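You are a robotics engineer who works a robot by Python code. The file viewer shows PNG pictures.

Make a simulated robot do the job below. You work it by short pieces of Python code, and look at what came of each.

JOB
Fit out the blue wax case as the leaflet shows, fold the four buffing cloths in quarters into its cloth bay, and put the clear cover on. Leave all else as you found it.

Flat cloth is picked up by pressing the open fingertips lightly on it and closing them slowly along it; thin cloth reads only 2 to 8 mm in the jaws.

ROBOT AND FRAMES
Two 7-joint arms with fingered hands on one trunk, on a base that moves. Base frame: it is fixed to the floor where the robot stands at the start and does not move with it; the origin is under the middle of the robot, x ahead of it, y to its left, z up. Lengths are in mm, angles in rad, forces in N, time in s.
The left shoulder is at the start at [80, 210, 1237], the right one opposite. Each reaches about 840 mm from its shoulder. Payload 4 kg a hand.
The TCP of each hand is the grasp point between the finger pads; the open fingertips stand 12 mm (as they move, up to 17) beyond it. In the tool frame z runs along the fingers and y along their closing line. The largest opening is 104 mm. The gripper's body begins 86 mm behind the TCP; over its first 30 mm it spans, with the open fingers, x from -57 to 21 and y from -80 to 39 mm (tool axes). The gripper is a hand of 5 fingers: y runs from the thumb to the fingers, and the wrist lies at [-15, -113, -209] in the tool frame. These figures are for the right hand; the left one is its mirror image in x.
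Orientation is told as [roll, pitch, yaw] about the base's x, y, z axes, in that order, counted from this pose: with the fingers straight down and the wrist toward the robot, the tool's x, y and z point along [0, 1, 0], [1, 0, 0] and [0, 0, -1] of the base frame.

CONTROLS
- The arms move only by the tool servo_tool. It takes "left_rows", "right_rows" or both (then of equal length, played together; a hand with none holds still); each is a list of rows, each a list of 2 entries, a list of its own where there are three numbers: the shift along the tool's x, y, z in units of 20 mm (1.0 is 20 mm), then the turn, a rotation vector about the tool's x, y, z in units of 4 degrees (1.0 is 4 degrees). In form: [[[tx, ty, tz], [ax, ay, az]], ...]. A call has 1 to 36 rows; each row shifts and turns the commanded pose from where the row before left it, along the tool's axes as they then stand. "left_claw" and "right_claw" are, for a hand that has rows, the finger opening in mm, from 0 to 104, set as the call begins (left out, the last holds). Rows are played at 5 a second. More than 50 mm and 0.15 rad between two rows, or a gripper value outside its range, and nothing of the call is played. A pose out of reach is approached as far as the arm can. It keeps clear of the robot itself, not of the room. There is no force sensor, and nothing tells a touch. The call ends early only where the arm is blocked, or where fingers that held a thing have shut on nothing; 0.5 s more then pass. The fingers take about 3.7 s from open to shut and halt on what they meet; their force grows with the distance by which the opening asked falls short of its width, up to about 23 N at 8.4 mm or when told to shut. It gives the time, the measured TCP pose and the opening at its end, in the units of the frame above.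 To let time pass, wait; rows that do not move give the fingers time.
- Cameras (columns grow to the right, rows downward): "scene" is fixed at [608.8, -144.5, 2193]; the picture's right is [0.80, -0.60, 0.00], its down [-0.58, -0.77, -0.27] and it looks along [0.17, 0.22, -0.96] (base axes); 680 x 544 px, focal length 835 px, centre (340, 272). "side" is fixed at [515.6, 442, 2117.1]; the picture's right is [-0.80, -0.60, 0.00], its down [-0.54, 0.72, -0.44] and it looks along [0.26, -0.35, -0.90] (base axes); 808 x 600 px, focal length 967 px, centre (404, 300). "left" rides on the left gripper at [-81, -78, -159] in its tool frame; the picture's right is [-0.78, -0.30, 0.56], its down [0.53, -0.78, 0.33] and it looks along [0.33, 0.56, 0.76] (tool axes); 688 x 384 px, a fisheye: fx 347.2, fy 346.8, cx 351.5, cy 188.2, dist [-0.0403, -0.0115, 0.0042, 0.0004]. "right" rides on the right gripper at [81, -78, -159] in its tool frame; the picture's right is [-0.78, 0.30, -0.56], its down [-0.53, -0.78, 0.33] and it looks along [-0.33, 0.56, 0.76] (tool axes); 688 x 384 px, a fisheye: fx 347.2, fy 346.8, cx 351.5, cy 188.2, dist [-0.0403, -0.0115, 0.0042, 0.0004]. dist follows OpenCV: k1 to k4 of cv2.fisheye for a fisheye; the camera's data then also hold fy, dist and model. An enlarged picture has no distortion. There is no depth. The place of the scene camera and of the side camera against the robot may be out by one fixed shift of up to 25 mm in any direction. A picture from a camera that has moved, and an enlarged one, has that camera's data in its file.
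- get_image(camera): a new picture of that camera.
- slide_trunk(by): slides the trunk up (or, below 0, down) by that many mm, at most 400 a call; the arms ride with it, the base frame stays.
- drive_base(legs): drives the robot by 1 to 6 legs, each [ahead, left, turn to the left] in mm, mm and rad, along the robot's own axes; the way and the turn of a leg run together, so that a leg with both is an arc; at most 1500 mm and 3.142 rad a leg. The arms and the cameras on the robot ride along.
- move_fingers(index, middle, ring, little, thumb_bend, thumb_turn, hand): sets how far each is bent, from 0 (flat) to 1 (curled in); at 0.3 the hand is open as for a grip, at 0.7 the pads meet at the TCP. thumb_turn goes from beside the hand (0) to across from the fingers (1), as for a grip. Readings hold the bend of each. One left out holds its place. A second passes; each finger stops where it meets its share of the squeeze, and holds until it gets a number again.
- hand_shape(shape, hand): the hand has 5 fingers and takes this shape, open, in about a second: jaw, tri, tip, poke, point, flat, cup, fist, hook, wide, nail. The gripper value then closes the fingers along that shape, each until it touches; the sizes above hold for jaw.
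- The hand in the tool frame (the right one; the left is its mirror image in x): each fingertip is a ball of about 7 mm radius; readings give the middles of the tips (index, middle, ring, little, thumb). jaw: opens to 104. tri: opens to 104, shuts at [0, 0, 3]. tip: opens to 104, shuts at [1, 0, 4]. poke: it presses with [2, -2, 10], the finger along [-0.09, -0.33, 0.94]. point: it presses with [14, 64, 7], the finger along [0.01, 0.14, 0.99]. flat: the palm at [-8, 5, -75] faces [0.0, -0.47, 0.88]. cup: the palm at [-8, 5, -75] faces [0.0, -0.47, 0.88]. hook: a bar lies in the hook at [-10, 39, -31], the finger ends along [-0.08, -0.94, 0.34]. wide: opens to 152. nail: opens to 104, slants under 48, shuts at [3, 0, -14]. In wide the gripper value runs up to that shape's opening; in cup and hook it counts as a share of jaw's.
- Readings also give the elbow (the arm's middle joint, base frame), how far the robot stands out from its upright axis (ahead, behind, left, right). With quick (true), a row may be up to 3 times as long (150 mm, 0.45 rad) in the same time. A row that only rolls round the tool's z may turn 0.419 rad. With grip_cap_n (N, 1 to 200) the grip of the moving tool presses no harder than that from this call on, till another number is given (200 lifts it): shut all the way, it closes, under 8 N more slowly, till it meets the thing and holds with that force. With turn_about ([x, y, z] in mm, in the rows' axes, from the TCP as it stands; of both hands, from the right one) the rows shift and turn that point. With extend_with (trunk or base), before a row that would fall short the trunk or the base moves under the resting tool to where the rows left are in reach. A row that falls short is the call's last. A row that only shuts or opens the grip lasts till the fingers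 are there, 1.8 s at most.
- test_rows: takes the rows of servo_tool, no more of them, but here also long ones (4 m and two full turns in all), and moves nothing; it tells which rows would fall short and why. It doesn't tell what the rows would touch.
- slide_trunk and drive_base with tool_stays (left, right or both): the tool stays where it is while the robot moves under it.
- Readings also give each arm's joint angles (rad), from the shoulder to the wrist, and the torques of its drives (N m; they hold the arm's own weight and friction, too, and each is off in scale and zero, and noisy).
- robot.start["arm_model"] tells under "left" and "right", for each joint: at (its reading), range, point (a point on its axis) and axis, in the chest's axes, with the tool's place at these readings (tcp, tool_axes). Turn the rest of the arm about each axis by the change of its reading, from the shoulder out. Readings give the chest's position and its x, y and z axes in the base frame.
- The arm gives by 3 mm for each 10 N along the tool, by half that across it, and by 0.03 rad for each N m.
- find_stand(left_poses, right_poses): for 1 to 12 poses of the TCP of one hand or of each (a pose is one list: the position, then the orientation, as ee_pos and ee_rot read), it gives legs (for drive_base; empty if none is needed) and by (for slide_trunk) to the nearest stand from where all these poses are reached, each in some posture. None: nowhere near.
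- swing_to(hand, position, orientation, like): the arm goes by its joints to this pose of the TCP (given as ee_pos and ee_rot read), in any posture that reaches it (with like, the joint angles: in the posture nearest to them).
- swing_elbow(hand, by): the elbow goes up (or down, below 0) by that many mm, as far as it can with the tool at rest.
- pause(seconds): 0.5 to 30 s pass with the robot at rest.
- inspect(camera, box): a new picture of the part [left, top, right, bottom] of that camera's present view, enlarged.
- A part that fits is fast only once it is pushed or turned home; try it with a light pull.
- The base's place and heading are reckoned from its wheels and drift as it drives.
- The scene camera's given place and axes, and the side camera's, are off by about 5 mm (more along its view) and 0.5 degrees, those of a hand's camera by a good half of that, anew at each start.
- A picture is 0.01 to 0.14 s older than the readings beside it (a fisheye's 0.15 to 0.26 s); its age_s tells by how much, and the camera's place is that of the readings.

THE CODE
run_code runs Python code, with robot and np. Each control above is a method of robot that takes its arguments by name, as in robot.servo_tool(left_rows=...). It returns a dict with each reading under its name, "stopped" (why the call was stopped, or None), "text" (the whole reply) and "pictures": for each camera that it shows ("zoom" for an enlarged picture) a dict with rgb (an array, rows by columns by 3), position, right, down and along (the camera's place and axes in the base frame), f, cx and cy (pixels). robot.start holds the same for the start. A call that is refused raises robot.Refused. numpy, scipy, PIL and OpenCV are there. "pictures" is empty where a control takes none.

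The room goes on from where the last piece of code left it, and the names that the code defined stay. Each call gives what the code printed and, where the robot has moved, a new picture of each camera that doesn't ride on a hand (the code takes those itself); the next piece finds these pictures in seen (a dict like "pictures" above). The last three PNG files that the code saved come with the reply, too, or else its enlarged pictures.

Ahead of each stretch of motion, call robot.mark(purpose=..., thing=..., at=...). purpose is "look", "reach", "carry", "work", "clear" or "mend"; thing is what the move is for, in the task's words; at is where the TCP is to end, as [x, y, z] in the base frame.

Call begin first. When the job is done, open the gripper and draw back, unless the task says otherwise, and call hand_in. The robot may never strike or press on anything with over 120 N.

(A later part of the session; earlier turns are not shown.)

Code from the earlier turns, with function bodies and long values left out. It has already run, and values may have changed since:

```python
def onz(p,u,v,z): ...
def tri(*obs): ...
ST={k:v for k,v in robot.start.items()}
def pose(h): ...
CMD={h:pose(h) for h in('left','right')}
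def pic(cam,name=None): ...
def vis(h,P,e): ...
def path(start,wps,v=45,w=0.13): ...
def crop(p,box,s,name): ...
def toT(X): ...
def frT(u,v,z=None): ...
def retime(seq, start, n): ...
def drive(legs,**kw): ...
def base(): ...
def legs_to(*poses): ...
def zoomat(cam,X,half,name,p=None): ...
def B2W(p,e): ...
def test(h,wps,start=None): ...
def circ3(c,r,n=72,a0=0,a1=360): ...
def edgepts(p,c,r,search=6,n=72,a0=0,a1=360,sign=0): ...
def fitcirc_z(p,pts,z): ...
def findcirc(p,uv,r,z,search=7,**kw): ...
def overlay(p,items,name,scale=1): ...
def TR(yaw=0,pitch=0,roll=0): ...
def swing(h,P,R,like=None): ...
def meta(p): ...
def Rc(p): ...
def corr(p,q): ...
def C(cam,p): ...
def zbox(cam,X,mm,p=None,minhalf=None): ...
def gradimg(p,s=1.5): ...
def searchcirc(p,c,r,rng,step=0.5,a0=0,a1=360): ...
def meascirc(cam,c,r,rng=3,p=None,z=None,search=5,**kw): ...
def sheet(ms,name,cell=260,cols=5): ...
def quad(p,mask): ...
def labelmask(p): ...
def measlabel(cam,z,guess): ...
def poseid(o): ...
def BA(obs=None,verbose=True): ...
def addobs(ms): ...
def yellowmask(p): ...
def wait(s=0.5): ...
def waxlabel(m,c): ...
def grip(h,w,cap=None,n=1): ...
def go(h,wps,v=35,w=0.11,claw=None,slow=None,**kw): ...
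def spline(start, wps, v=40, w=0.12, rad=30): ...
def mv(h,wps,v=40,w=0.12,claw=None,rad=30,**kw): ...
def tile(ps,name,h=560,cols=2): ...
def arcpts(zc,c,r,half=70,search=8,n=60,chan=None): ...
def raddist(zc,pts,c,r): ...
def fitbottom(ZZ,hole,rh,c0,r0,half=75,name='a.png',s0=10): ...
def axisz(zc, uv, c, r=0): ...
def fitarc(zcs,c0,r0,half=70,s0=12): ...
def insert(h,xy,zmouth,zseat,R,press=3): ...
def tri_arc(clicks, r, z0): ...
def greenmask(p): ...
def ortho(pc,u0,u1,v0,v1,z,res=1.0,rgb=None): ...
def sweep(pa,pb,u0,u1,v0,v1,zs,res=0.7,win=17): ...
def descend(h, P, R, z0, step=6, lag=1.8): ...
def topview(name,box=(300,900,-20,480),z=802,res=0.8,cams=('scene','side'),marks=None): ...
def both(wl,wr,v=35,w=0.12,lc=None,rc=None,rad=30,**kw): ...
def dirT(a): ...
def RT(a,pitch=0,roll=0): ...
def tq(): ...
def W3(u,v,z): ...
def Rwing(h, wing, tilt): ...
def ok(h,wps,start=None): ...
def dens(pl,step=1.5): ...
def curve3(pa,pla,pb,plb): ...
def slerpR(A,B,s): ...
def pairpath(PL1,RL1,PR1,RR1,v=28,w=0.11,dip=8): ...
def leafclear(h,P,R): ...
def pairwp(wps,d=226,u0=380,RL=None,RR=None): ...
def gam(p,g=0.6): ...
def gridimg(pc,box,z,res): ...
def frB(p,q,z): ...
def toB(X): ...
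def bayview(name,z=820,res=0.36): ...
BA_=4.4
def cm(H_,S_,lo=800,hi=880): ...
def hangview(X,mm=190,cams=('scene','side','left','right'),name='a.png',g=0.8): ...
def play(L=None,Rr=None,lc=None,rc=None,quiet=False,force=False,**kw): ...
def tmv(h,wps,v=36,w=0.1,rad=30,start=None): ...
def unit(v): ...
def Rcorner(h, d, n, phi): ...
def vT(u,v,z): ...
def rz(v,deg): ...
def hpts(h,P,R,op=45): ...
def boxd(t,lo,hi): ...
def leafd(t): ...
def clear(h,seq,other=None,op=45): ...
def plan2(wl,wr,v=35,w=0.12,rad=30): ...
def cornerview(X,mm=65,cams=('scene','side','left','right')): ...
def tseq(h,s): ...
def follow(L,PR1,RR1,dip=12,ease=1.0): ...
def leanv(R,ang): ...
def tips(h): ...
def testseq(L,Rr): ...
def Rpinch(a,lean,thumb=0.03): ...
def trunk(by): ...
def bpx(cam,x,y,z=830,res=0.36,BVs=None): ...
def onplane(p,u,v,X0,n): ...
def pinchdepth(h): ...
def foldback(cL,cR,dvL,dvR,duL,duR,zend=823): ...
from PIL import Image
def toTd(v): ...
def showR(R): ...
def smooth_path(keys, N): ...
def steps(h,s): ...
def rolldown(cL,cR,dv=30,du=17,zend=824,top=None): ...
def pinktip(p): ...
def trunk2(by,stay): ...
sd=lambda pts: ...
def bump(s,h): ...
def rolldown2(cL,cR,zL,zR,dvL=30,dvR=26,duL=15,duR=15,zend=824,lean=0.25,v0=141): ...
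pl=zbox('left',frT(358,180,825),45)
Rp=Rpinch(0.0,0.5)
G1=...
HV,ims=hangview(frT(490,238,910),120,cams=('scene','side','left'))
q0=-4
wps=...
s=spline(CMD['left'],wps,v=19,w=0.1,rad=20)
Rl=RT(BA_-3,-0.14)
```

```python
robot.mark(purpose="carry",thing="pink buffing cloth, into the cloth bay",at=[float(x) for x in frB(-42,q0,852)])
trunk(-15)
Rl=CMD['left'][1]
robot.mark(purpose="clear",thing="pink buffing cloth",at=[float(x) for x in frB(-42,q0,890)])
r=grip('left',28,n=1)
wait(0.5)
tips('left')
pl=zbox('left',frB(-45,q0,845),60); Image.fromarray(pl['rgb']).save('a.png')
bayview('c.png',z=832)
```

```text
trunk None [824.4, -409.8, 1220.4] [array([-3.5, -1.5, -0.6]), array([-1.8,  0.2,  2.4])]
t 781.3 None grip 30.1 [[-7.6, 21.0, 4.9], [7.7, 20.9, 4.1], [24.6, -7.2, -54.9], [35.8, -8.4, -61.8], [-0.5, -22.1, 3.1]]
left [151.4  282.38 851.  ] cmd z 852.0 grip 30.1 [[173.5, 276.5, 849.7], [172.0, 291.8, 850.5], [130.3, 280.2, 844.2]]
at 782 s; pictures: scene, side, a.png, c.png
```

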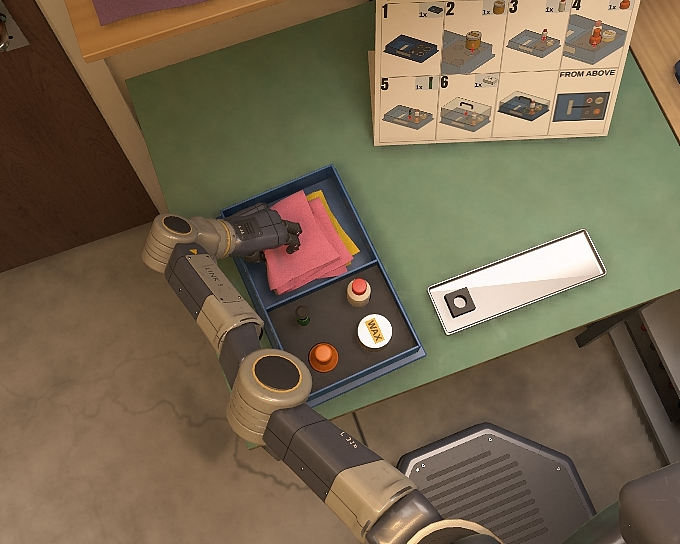

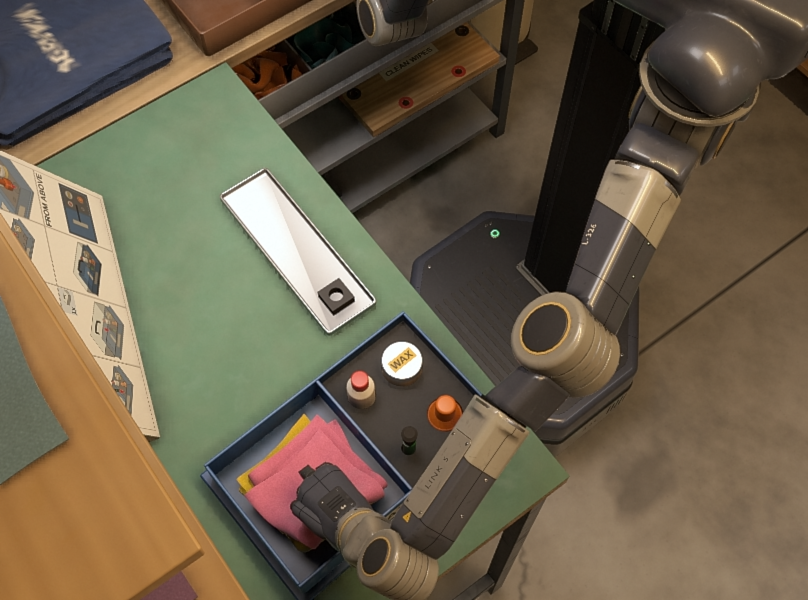

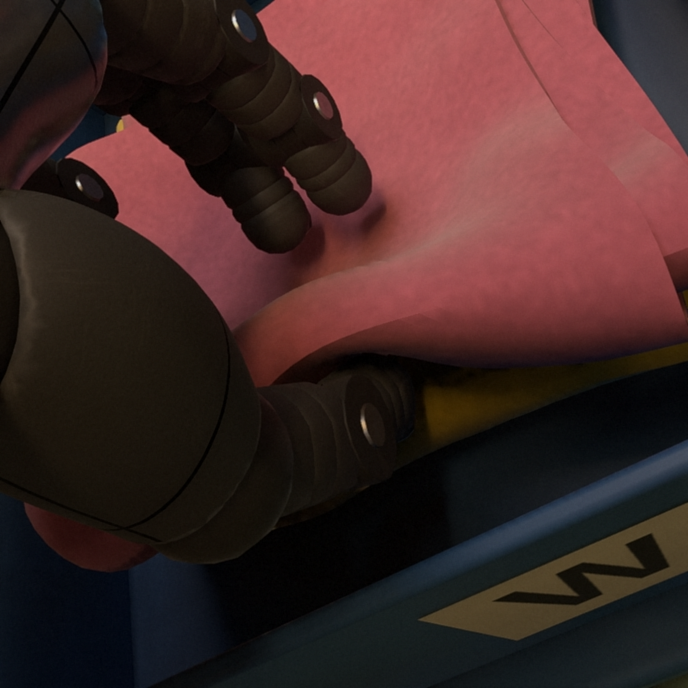

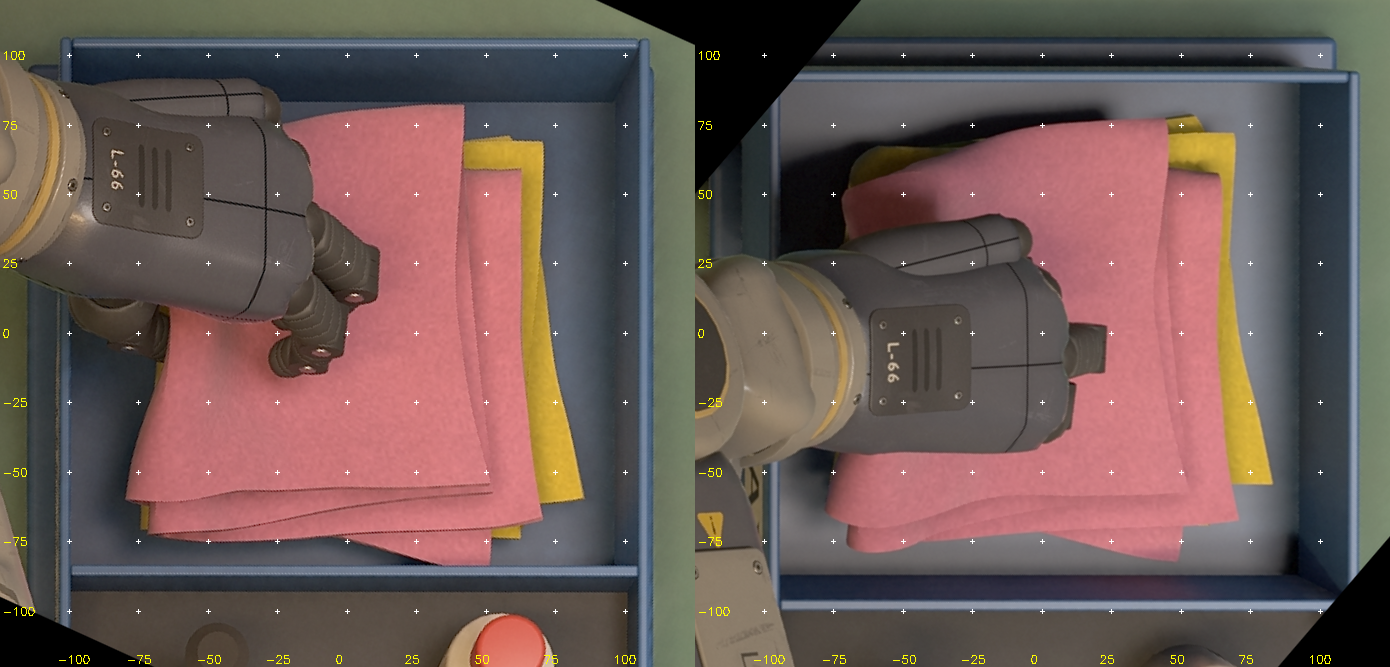

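```python
Rs=Rpinch(BA_+45,0)
r=mv('left',[(frB(-45,q0,866),Rl),(frB(-42,q0,890),Rl)],v=12,rad=6)
robot.mark(purpose="work",thing="pink buffing cloth, smooth the top half",at=[float(x) for x in frB(29,14,840)])
r=mv('left',[(frB(0,25,882),Rs),(frB(15,30,860),Rs),(frB(15,30,840.5),Rs)],v=16,claw=12,rad=10)
tips('left')
r=mv('left',[(frB(29,14,840),Rs)],v=6)
tips('left')
bayview('c.png',z=832)
pl=zbox('left',frB(20,0,835),100); Image.fromarray(pl['rgb']).save('a.png')
```

```text
t 783.1 stopped: None
  left [757.2 245.  889.4] [0.003, -0.171, -0.209] grip 30.1
t 785.7 stopped: None
  left [819.9 266.3 840.8] [-0.002, -0.028, 0.574] grip 12.1
left [205.18 320.41 840.8 ] cmd z 840.5 grip 12.1 [[220.6, 324.5, 836.6], [206.5, 336.1, 838.1], [195.6, 310.3, 836.8]]
t 787.2 stopped: None
  left [830.3 248.  840. ] [0.0, -0.028, 0.574] grip 11.2
left [220.37 305.84 840.  ] cmd z 840.0 grip 11.2 [[235.3, 310.1, 834.9], [221.7, 321.5, 837.4], [210.8, 295.7, 836.0]]
at 787 s; pictures: scene, side, c.png, a.png
```

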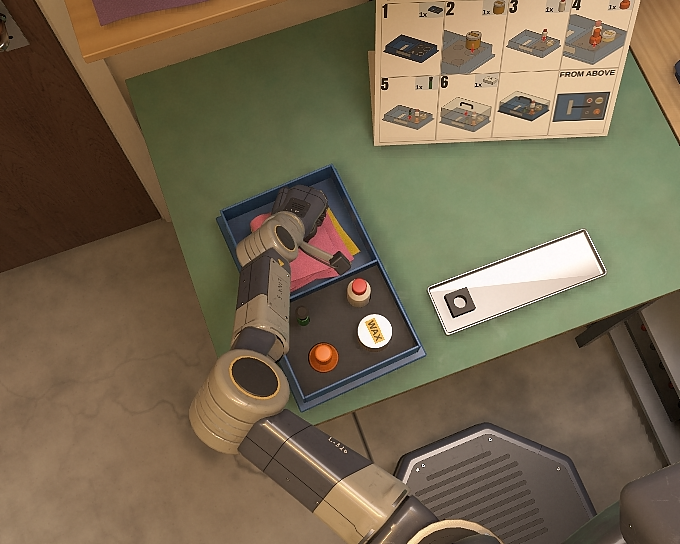

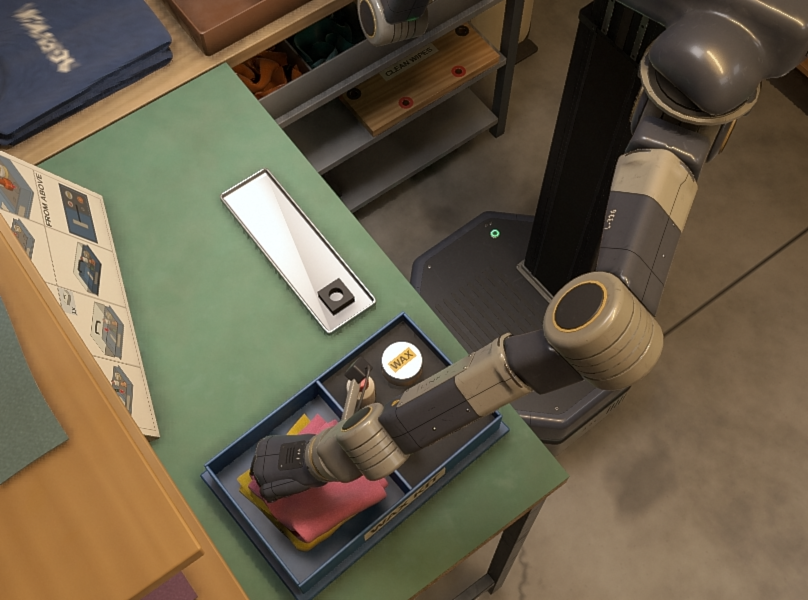

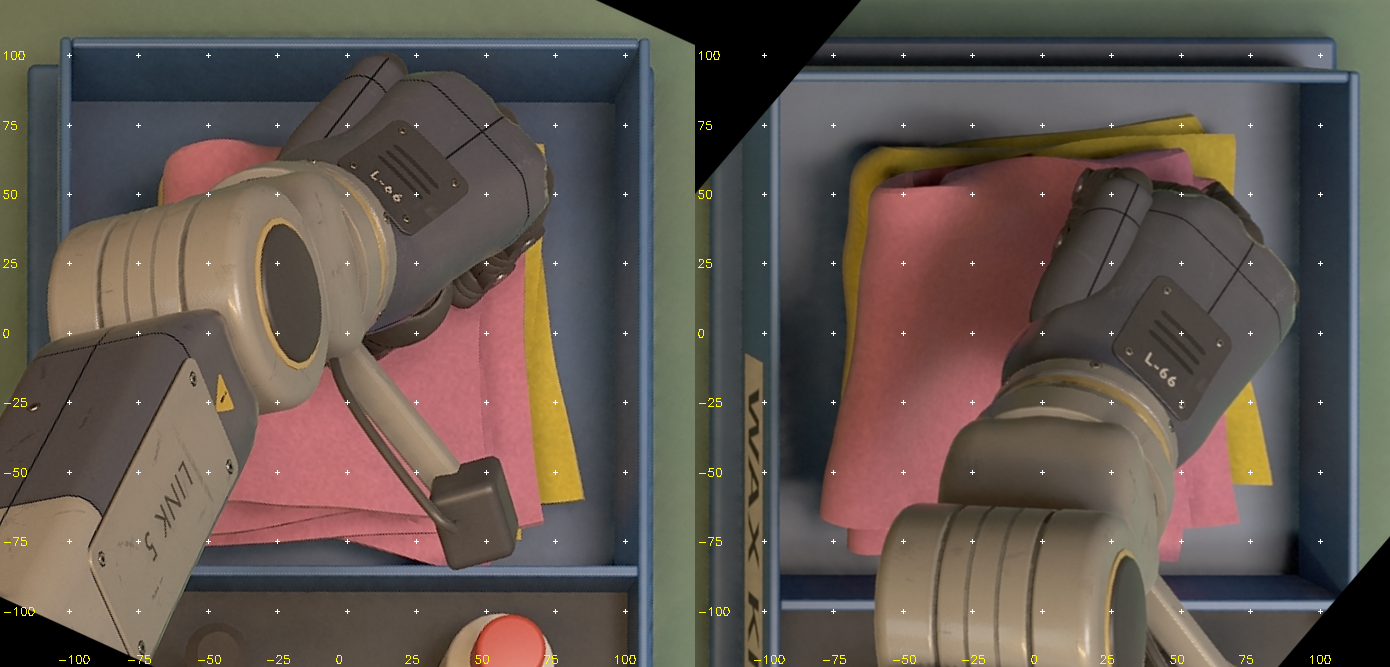

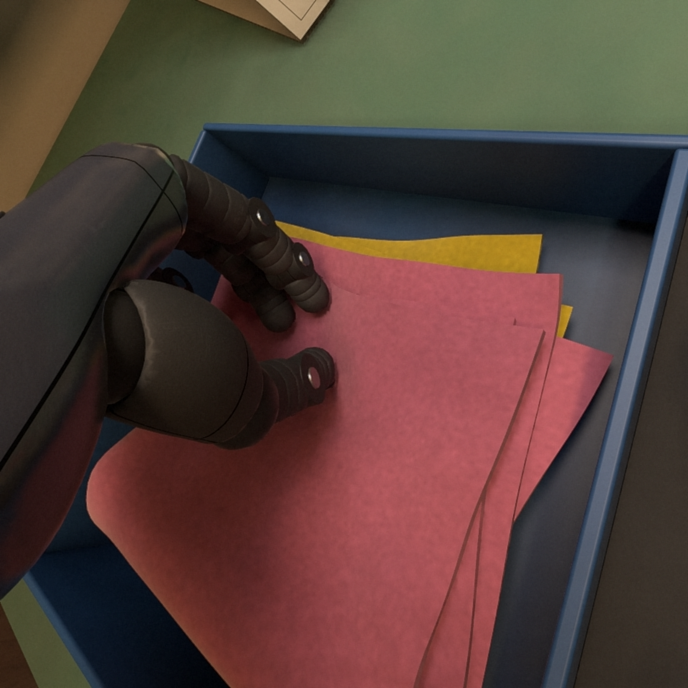

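```python
G2=zbox('right',frT(1005,-357,820),100)
def br(p,g=0.5): return (255*(p['rgb']/255.)**g).astype(np.uint8)
def stretch(p,lo=8,hi=120): return (255*np.clip((p['rgb'].astype(float)-lo)/(hi-lo),0,1)**0.75).astype(np.uint8)
Image.fromarray(np.hstack([stretch(G1),stretch(G2)])).save('a.png')
print(toT(G1['position']),toT(G2['position']))
for nm,px in (('ridge',(345,215)),('ridge2',(375,140)),('ridge3',(335,300))):
    print(nm,[toT(onz(G1,*px,z)).round(0).tolist() for z in (830,850,870)])
```

```text
[ 904.51 -195.75 1161.4 ] [ 903.01 -195.98 1146.2 ]
ridge [[1025.0, -331.0, 830.0], [1017.0, -323.0, 850.0], [1010.0, -314.0, 870.0]]
ridge2 [[1056.0, -333.0, 830.0], [1047.0, -325.0, 850.0], [1038.0, -316.0, 870.0]]
ridge3 [[995.0, -337.0, 830.0], [990.0, -328.0, 850.0], [984.0, -320.0, 870.0]]
at 787 s; pictures: a.png
```

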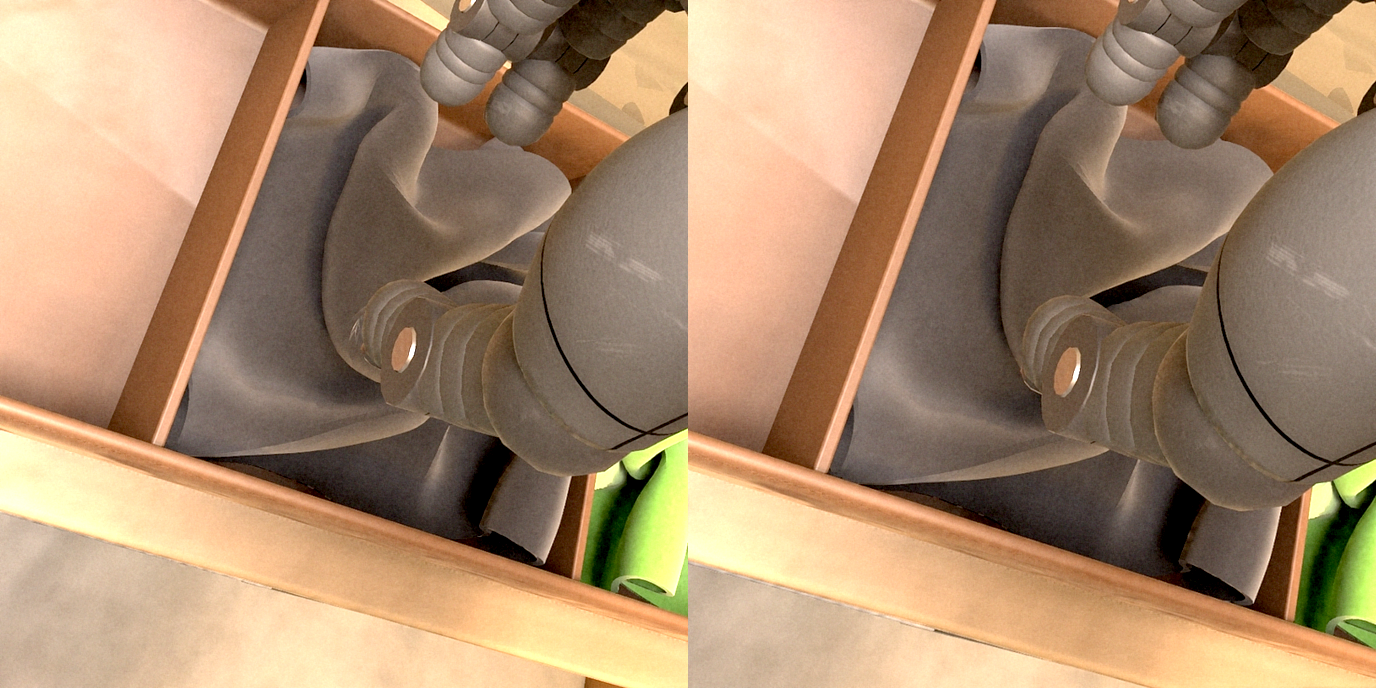

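```python
L,Rr=plan2([(frB(29,14,900),Rs),(frT(300,215,1030),Rwing('left',175,30))],[(frT(1000,-385,925),RT(-5))],v=22,w=0.1,rad=25)
if testseq(L,Rr):
    robot.mark(purpose="reach",thing="grey buffing cloth",at=[float(x) for x in Rr[-1][0]])
    r=play(L,Rr,lc=44)
    G3=zbox('right',frT(1005,-357,830),95)
    Image.fromarray(np.hstack([stretch(G1),stretch(G3)])).save('a.png')
    bayview('c.png',z=832)
    print(toT(G3['position']))
```

```text
left hand would fall short: row 11, 12 (row 11: joint 5, 7 at its end (1 is at the shoulder); short by 23.0 mm and 0.105 rad; another posture of the arm reaches the last pose; with extend_with the robot looks for a place from which the rows are in reach)
left fingertips at the last pose, as now bent (base frame): [[893.0, 145.0, 1029.0], [878.0, 151.0, 1021.0], [830.0, 148.0, 1064.0], [817.0, 152.
12 rows False L {'table': 37, 'case': -8, 'parts': 61} R {}
left hand would fall short: row 11, 12 (row 11: joint 5, 7 at its end (1 is at the shoulder); short by 23.0 mm and 0.105 rad; another posture of the arm reaches the last pose; with extend_with the robot looks for a place from which the rows are in reach)
left fingertips at the last pose, as now bent (base frame): [[893.0, 145.0, 1029.0], [878.0, 151.0, 1021.0], [830.0, 148.0, 1064.0], [817.0, 152.
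at 787 s; pictures: scene, side
```

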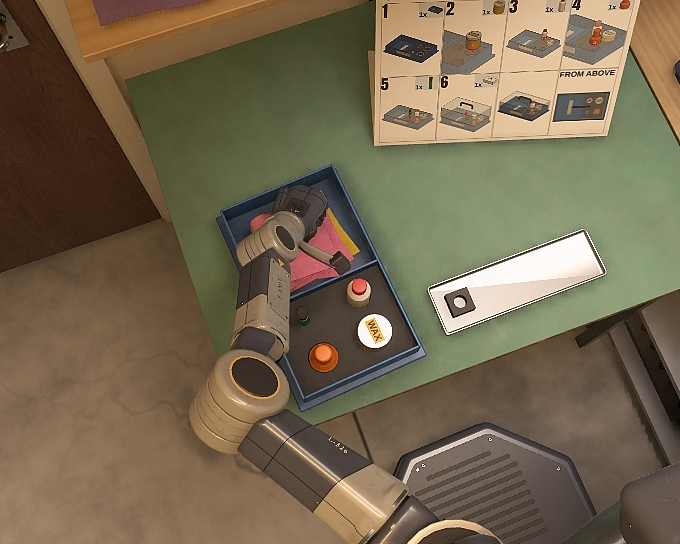

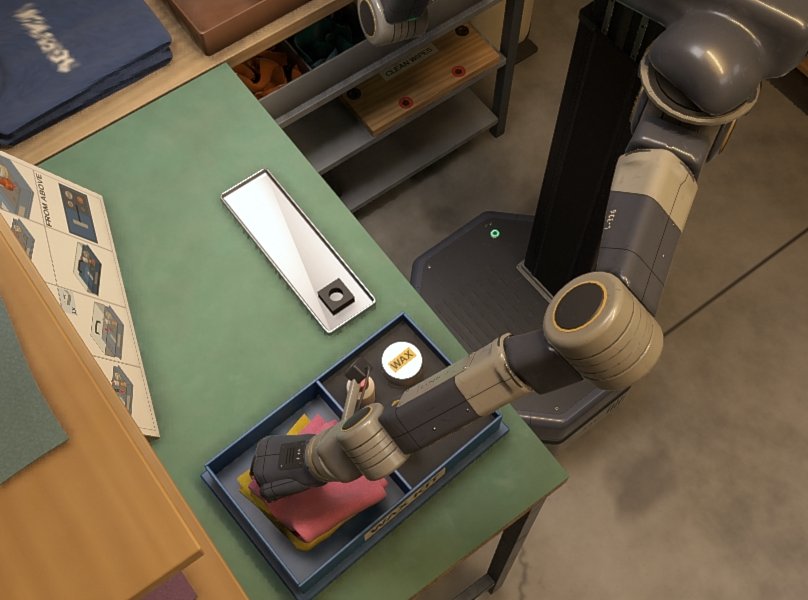

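```python
am=robot.start['arm_model']
print(np.round(am['left']['range'],2).tolist()); print(np.round(am['right']['range'],2).tolist())
print(ST['left_joint angles'],toT(np.array(ST['left_elbow'])))
print(ST['right_joint angles'],toT(np.array(ST['right_elbow'])))
for wp in ([(frB(29,14,900),Rs),(frT(330,215,1030),RT(60,-0.1))],[(frB(29,14,900),Rs),(frT(330,215,1030),Rwing('left',160,20))],[(frB(29,14,900),Rs),(frT(380,200,1030),Rwing('left',175,30))]):
    print(tmv('left',wp,v=22))
```

```text
[[-1.87, 1.87], [-1.15, 2.16], [-2.57, 2.57], [0.03, 2.57], [-2.86, 2.86], [-2.01, 2.01], [-3.0, 3.0]]
[[-1.87, 1.87], [-1.15, 2.16], [-2.57, 2.57], [0.03, 2.57], [-2.86, 2.86], [-2.01, 2.01], [-3.0, 3.0]]
[0.452, 1.553, -2.351, 0.969, -0.401, 0.379, 2.201] [  37.59    4.11 1231.  ]
[1.499, 0.426, 0.337, 2.131, -0.044, -1.895, -0.19] [ 715.18 -225.01  941.  ]
ok
left hand would fall short: row 13 (row 13: joint 5, 7 at its end (1 is at the shoulder); short by 7.0 mm and 0.017 rad; another posture of the arm reaches the last pose; with extend_with the robot lo
left hand would fall short: row 11, 12, 13, 14, 15 (row 11: joint 5, 7 at its end (1 is at the shoulder); short by 6.0 mm and 0.017 rad; another posture of the arm reaches the last pose; with extend_w
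at 787 s; pictures: scene, side
```

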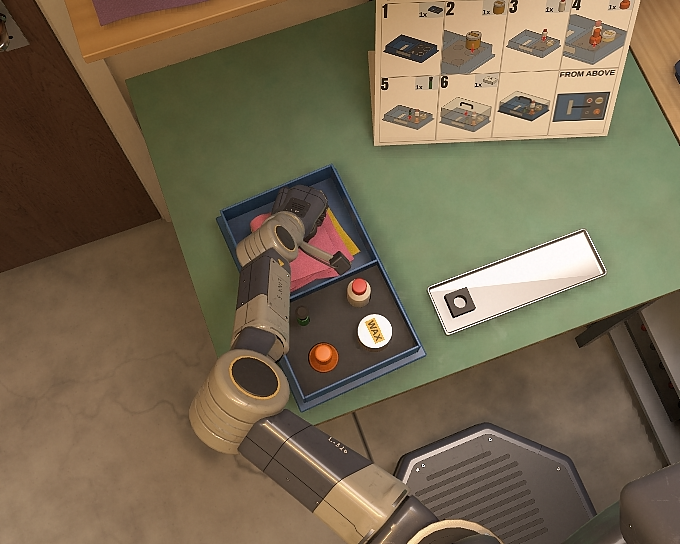

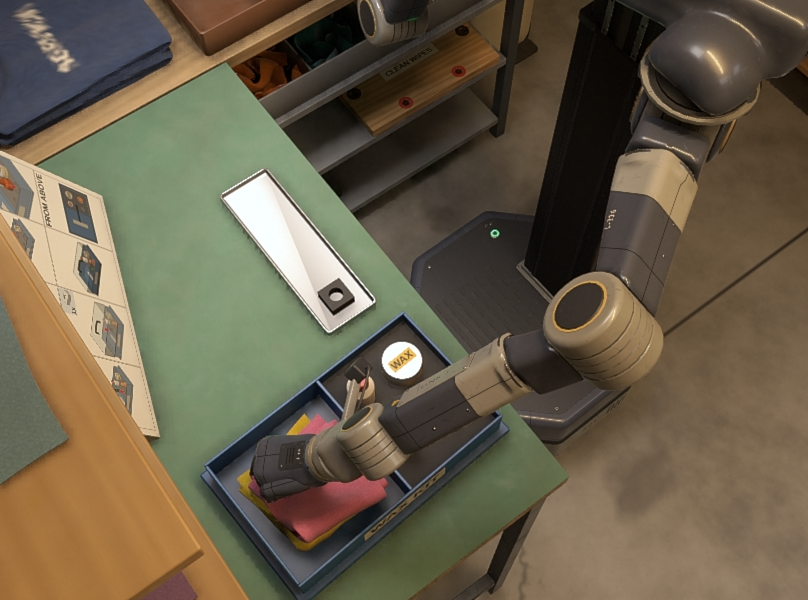

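```python
L,Rr=plan2([(frB(29,14,900),Rs),(frT(320,215,1020),RT(58,-0.1))],[(frT(1000,-385,925),RT(-5))],v=22,w=0.1,rad=25)
if testseq(L,Rr):
    robot.mark(purpose="reach",thing="grey buffing cloth",at=[float(x) for x in Rr[-1][0]])
    r=play(L,Rr,lc=44)
    G3=zbox('right',frT(1005,-357,830),95)
    Image.fromarray(np.hstack([stretch(G1),stretch(G3)])).save('a.png')
    bayview('c.png',z=832)
    print(toT(G3['position']), ST['left_joint angles'],toT(np.array(ST['left_elbow'])))
```

```text
12 rows True L {'table': 37, 'case': -8, 'parts': 60} R {}
t 793.3 stopped: None
  left [ 897.4  131.4 1019.4] [-0.002, -0.096, 0.723] grip 43.9
  right [1379.5 -635.6  927. ] [-0.005, 0.003, -0.379] grip 35.8
[ 928.97 -295.41 1086.2 ] [0.091, 0.731, -0.323, 1.707, -2.69, 1.651, 3.002] [161.1  -70.75 986.  ]
at 793 s; pictures: scene, side, a.png, c.png
```

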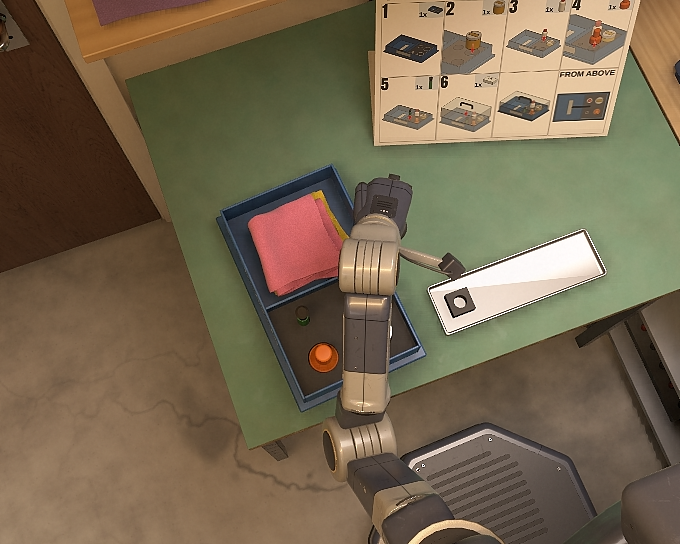

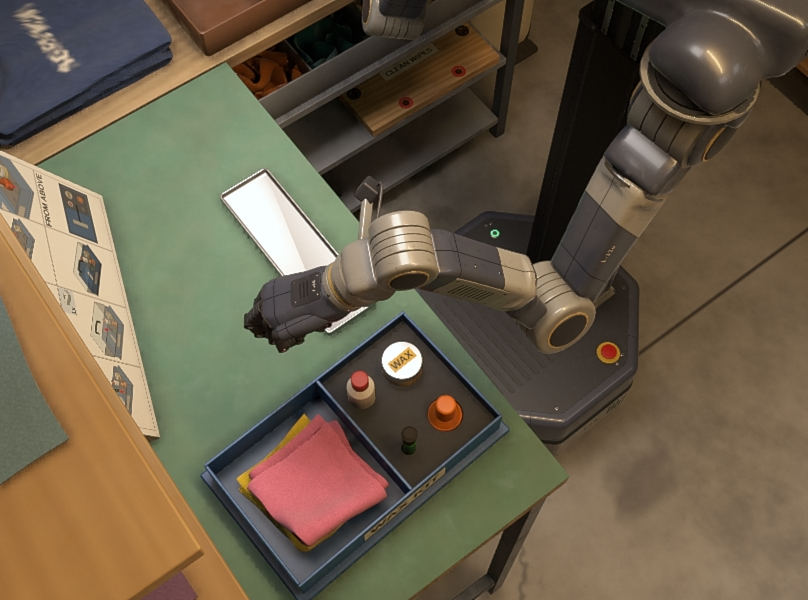

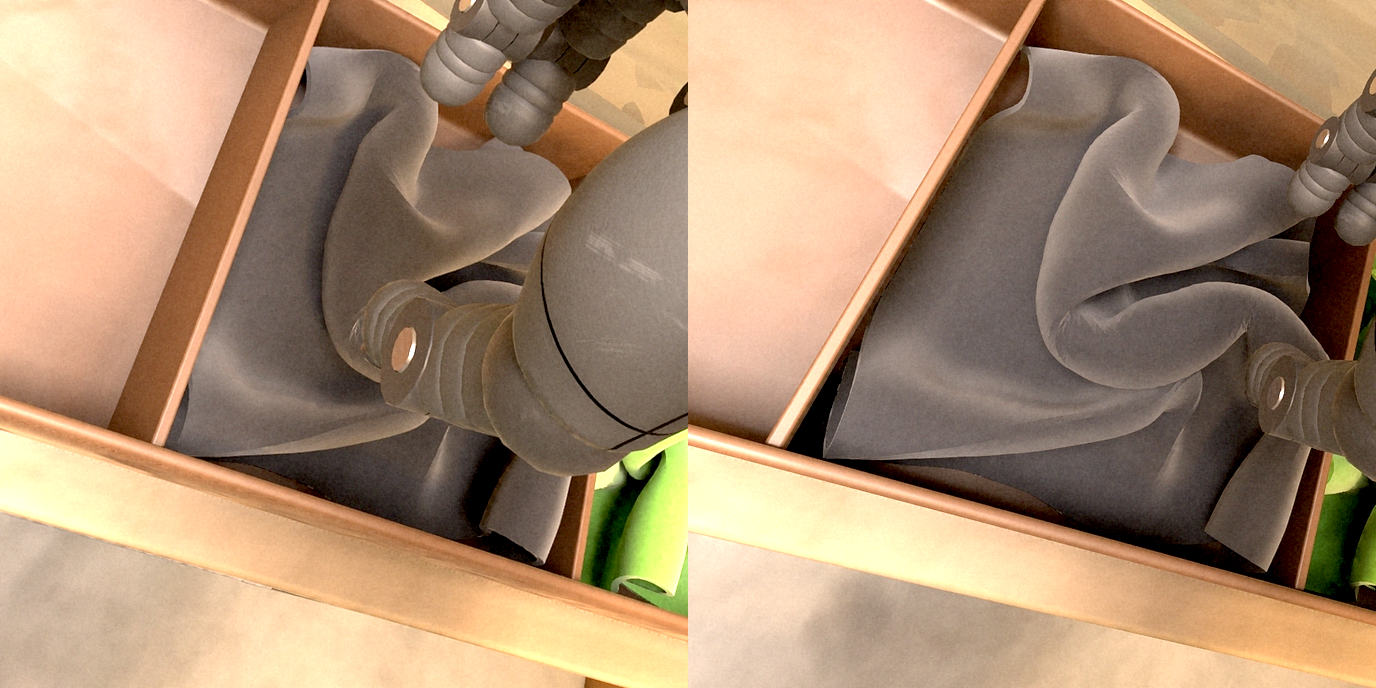

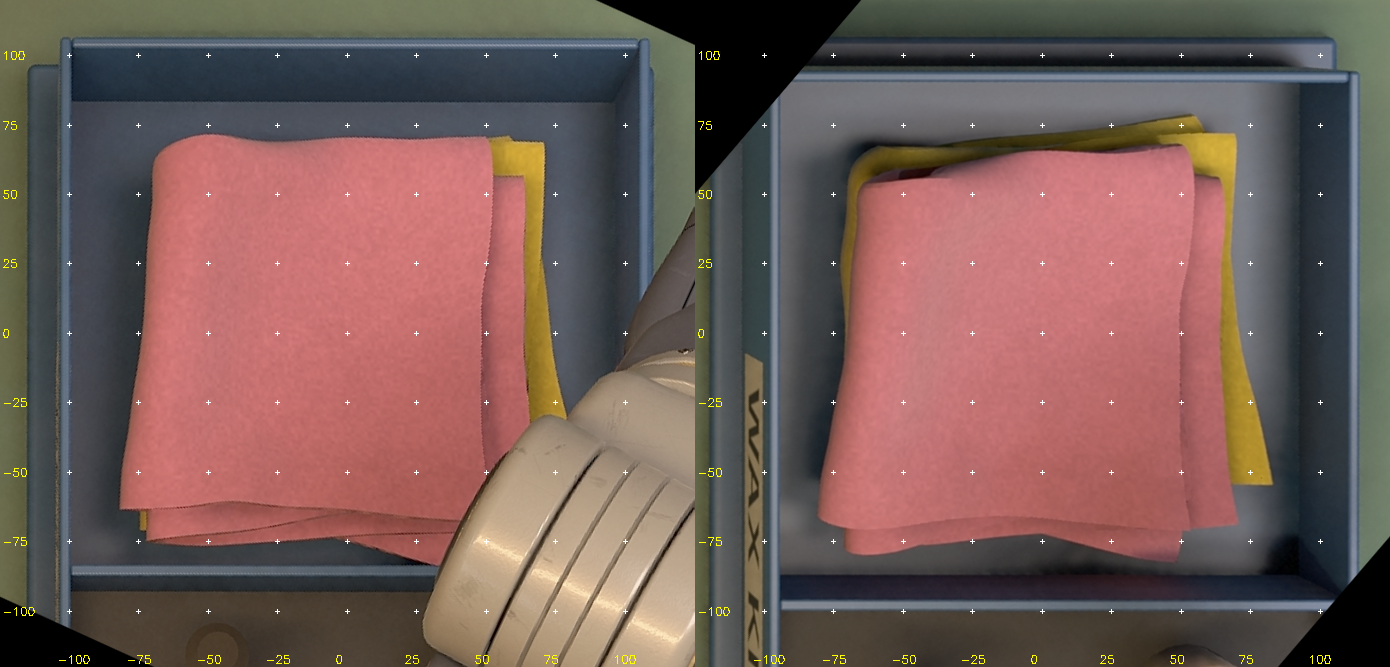

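```python
for nm,a_,b_ in (('junction',(417,208),(460,222)),('kink',(360,145),(405,142)),('loopA',(482,527),(518,531)),('loopB',(543,563),(580,572)),('topL',(313,47),(336,47)),('ridgeW end',(168,448),(137,458))):
    X,e=tri((G1,*a_),(G3,*b_)); print(nm,toT(X).round(0),e)
e_=curve3(G3,[(405,142),(380,180),(360,230),(350,285),(355,335),(385,370)],G1,[(390,110),(360,145),(340,195),(326,245),(323,295),(335,345),(360,372),(382,382)])
print([ (np.round(p_,0).tolist(),float(round(er,1))) for p_,er in e_])
e_=curve3(G3,[(200,458),(260,456),(330,450),(400,440),(450,428)],G1,[(190,457),(250,455),(320,450),(380,438),(425,422)])
print([ (np.round(p_,0).tolist(),float(round(er,1))) for p_,er in e_])
ims=[]
for z in (835,850):
    ims.append(np.hstack([np.array(ortho(g,920,1090,-440,-270,z,res=0.35,rgb=stretch(g)))[...,:3] for g in (G1,G3)]))
Image.fromarray(np.vstack(ims).astype(np.uint8)).save('a.png')
```

```text
junction [1039. -360.  825.] [2.26 2.26]
kink [1052. -328.  830.] [0.57 0.57]
loopA [ 943. -419.  826.] [0.33 0.33]
loopB [ 936. -440.  837.] [0.18 0.18]
topL [1068. -292.  846.] [2.32 2.32]
ridgeW end [ 934. -301.  825.] [1.3 1.3]
[([1053.0, -328.0, 831.0], 0.2), ([1034.0, -326.0, 833.0], 0.1), ([1016.0, -327.0, 829.0], 0.0), ([998.0, -333.0, 827.0], 0.2), ([983.0, -340.0, 830.0], 0.2), ([977.0, -355.0, 827.0], 0.1)]
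[([937.0, -317.0, 817.0], 0.0), ([942.0, -331.0, 823.0], 0.0), ([948.0, -347.0, 837.0], 0.0), ([957.0, -367.0, 832.0], 0.0), ([967.0, -384.0, 824.0], 0.1)]
at 793 s; pictures: a.png
```

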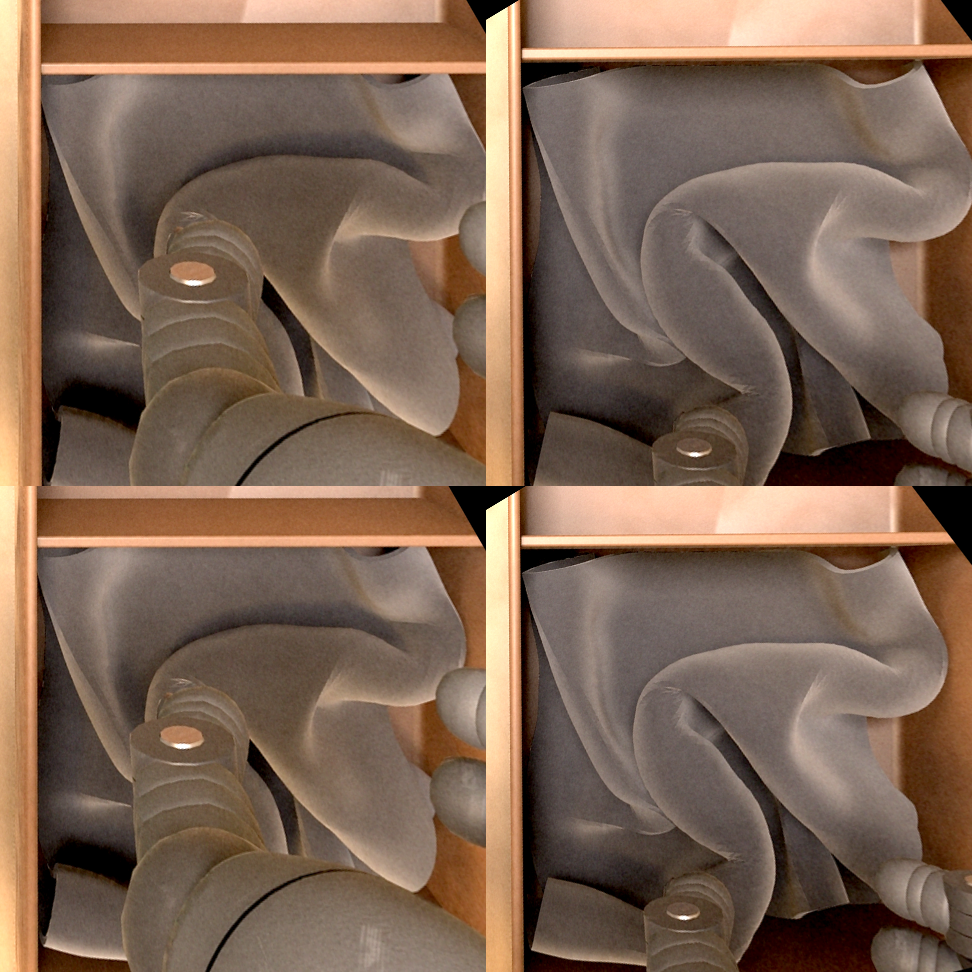

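```python
Rg=RT(43); Gg=frT(1002,-391,826)
for Rg_ in (RT(43),RT(35)):
    print(tmv('right',[(frT(1002,-391,880),Rg_),(Gg,Rg_)],v=16))
print(ST['right_joint angles'],toT(np.array(ST['right_elbow'])))
```

```text
ok
ok
[1.597, 0.429, 0.607, 1.874, 0.072, -1.667, -0.513] [ 720.05 -230.86  942.  ]
at 793 s; pictures: scene, side
```

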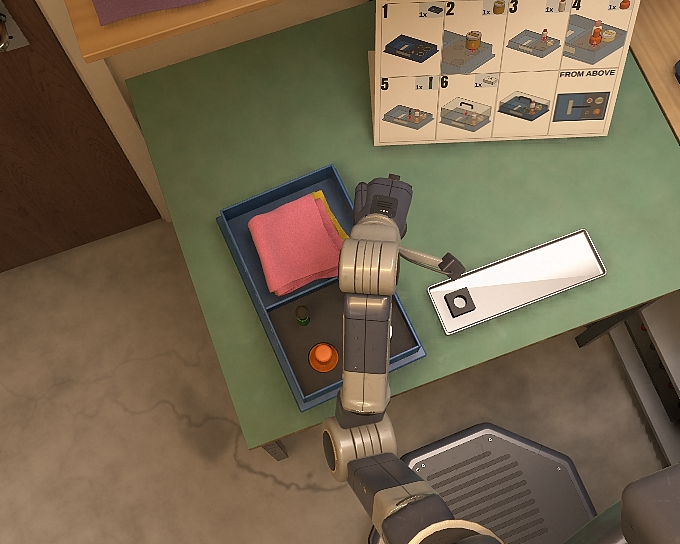

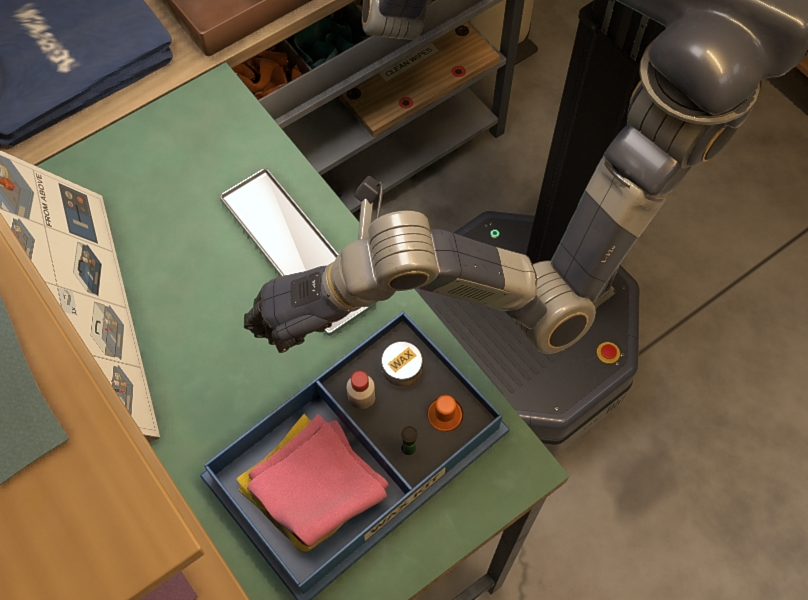

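```python
robot.mark(purpose="reach",thing="grey buffing cloth",at=[float(x) for x in Gg])
r=mv('right',[(frT(1002,-391,878),Rg),(Gg,Rg)],v=16,w=0.12,claw=34,rad=15)
tips('right')
Ga=zbox('right',Gg,50)
r=grip('right',0,16,n=1)
tips('right')
Gb=zbox('right',Gg,50)
Image.fromarray(np.hstack([stretch(Ga),stretch(Gb)])).save('a.png')
```

```text
t 796.1 stopped: None
  right [1379.  -642.2  828.1] [-0.002, 0.002, 0.463] grip 34.7
right [1000.34 -390.7   828.1 ] cmd z 826.0 grip 34.7 [[1011.3, -367.9, 824.2], [1023.9, -381.4, 824.3], [981.9, -408.1, 825.6]]
t 798.4 None grip 0.0 [[8.5, 2.5, 4.9], [-11.0, 2.2, 3.8], [-24.6, -7.3, -60.2], [-36.3, -8.2, -65.0], [-1.9, -12.4, 2.5]]
right [1000.41 -390.58  828.1 ] cmd z 826.0 grip 0.0 [[996.4, -382.7, 823.2], [1009.5, -397.1, 824.3], [992.7, -400.5, 825.7]]
at 798 s; pictures: scene, side, a.png
```

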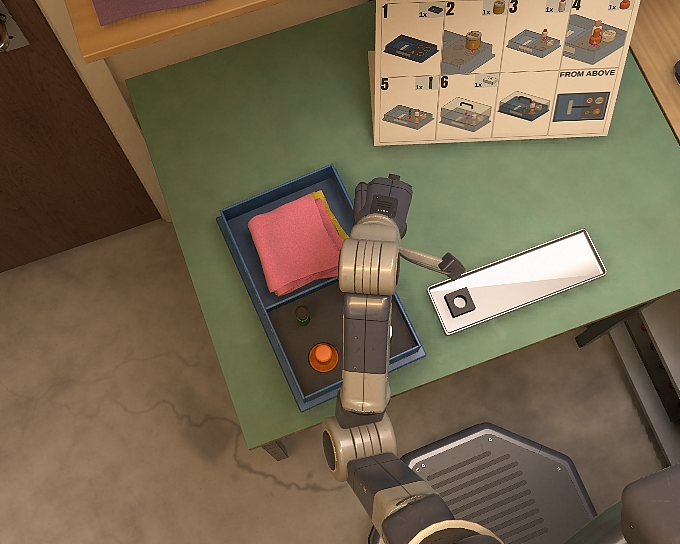

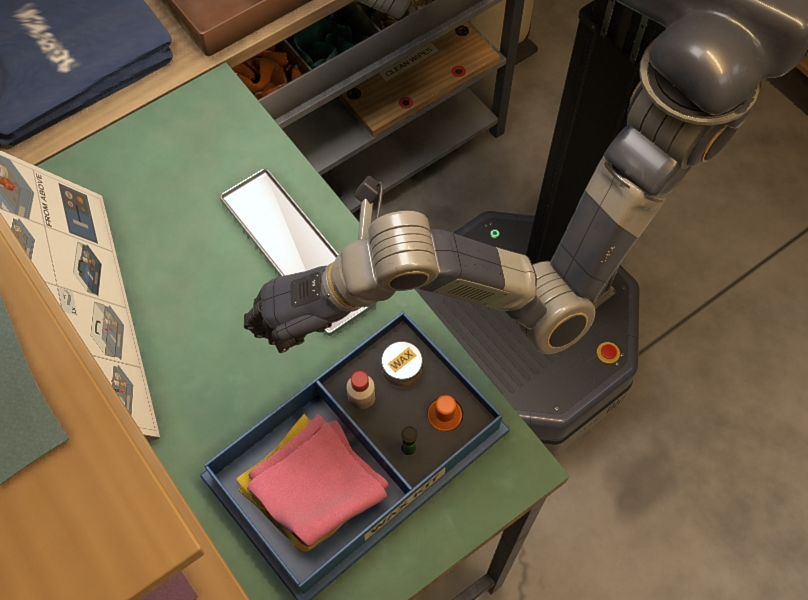

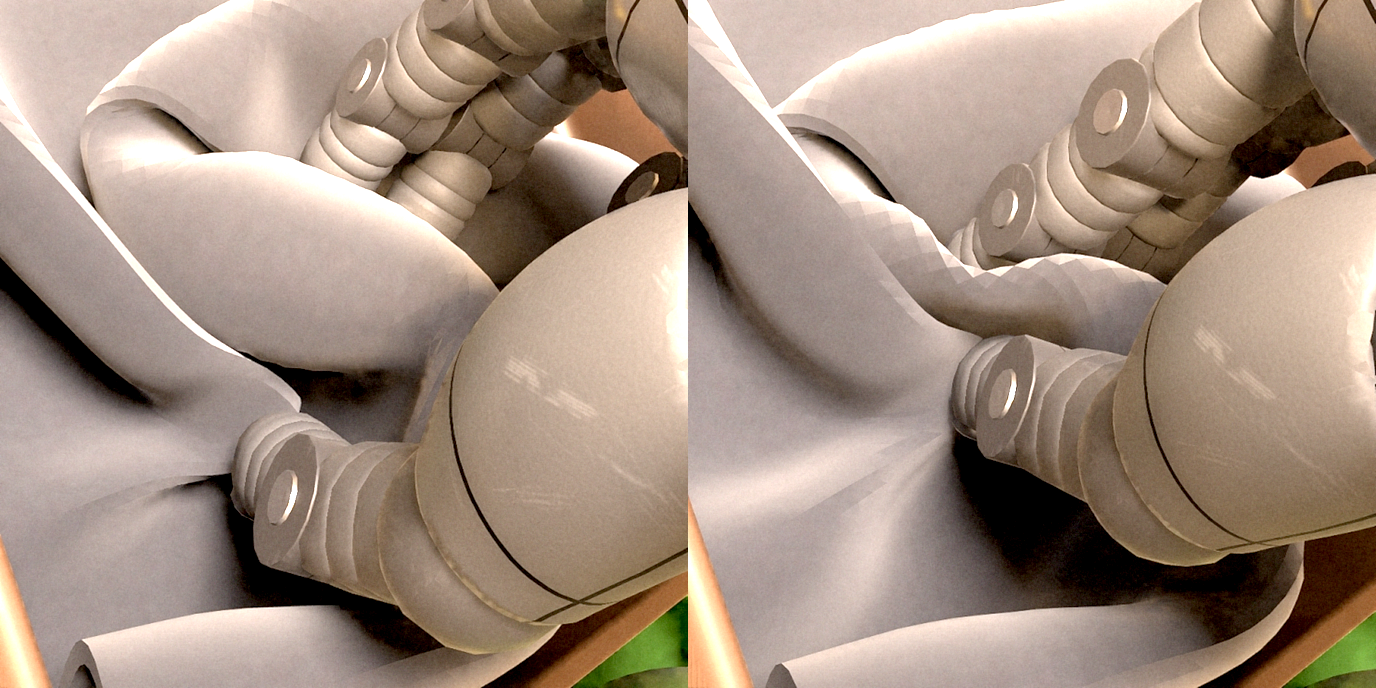

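```python
for p1,p2,a1 in ((-0.35,-0.6,15),(-0.45,-0.75,10),(-0.45,-0.75,-10),(-0.5,-0.9,0)):
    wps=[(frT(1003,-388,900),RT(38,-0.05)),(frT(1005,-370,1020),RT(25,p1)),(frT(1005,-330,1140),RT(a1,p2)),(frT(960,-60,1170),RT(28,-0.55)),(frT(740,160,1180),RT(55,-0.25)),(frT(620,225,1190),RT(70,-0.1))]
    s=spline(CMD['right'],wps,v=36,w=0.11,rad=40)
    print(p1,p2,a1,len(s),tseq('right',s))
```

```text
-0.35 -0.6 15 30 ok
-0.45 -0.75 10 31 ok
-0.45 -0.75 -10 34 ok
-0.5 -0.9 0 33 ok
at 799 s; pictures: scene, side
```

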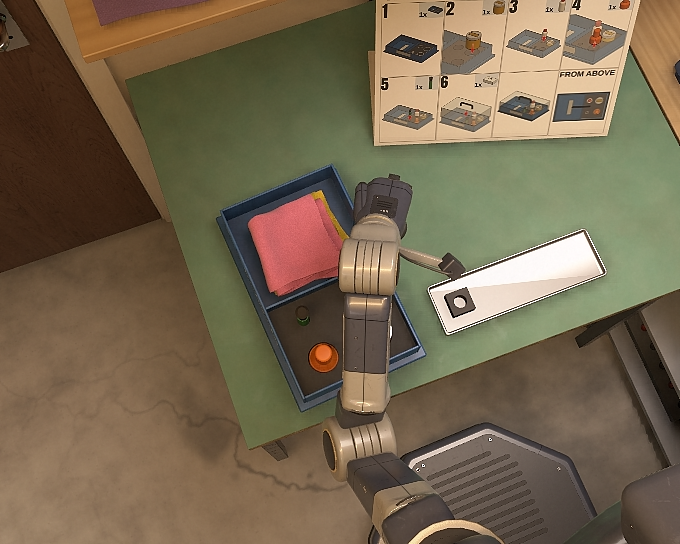

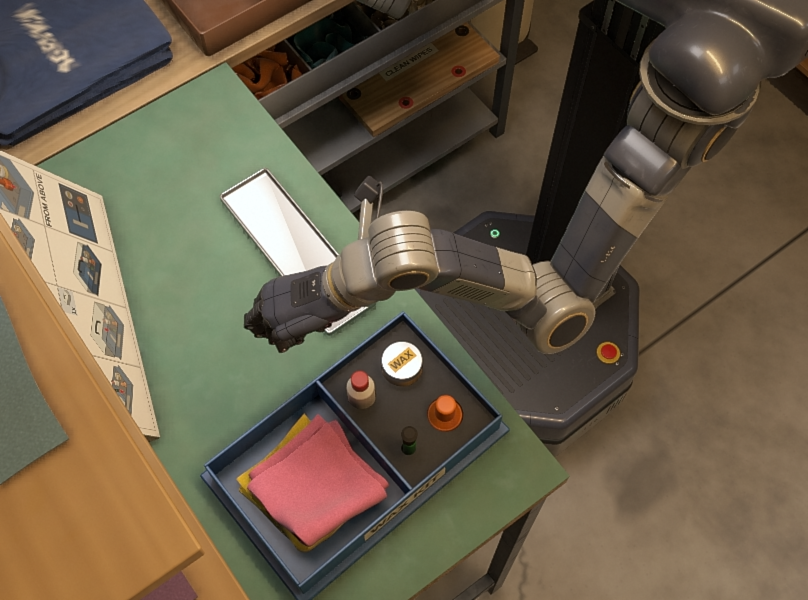

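```python
robot.mark(purpose="carry",thing="grey buffing cloth",at=[float(x) for x in frT(620,225,1190)])
r=mv('right',[(frT(1003,-388,900),RT(38,-0.05)),(frT(1005,-370,1020),RT(25,-0.35)),(frT(1005,-335,1145),RT(15,-0.6))],v=28,w=0.11,rad=40)
tips('right')
K1=pic('right'); K1z=zbox('right',frT(1150,-400,900),260)
Image.fromarray(K1['rgb']).save('a.png'); Image.fromarray(K1z['rgb']).save('b.png')
```

```text
t 801.8 stopped: None
  right [1398.2 -588.2 1146.9] [-0.002, -0.592, -0.024] grip 0.0
right [1003.33 -333.47 1146.9 ] cmd z 1145.0 grip 0.0 [[1005.7, -322.6, 1145.3], [1009.5, -343.9, 1144.1], [996.8, -336.6, 1138.0]]
at 802 s; pictures: scene, side, a.png, b.png
```

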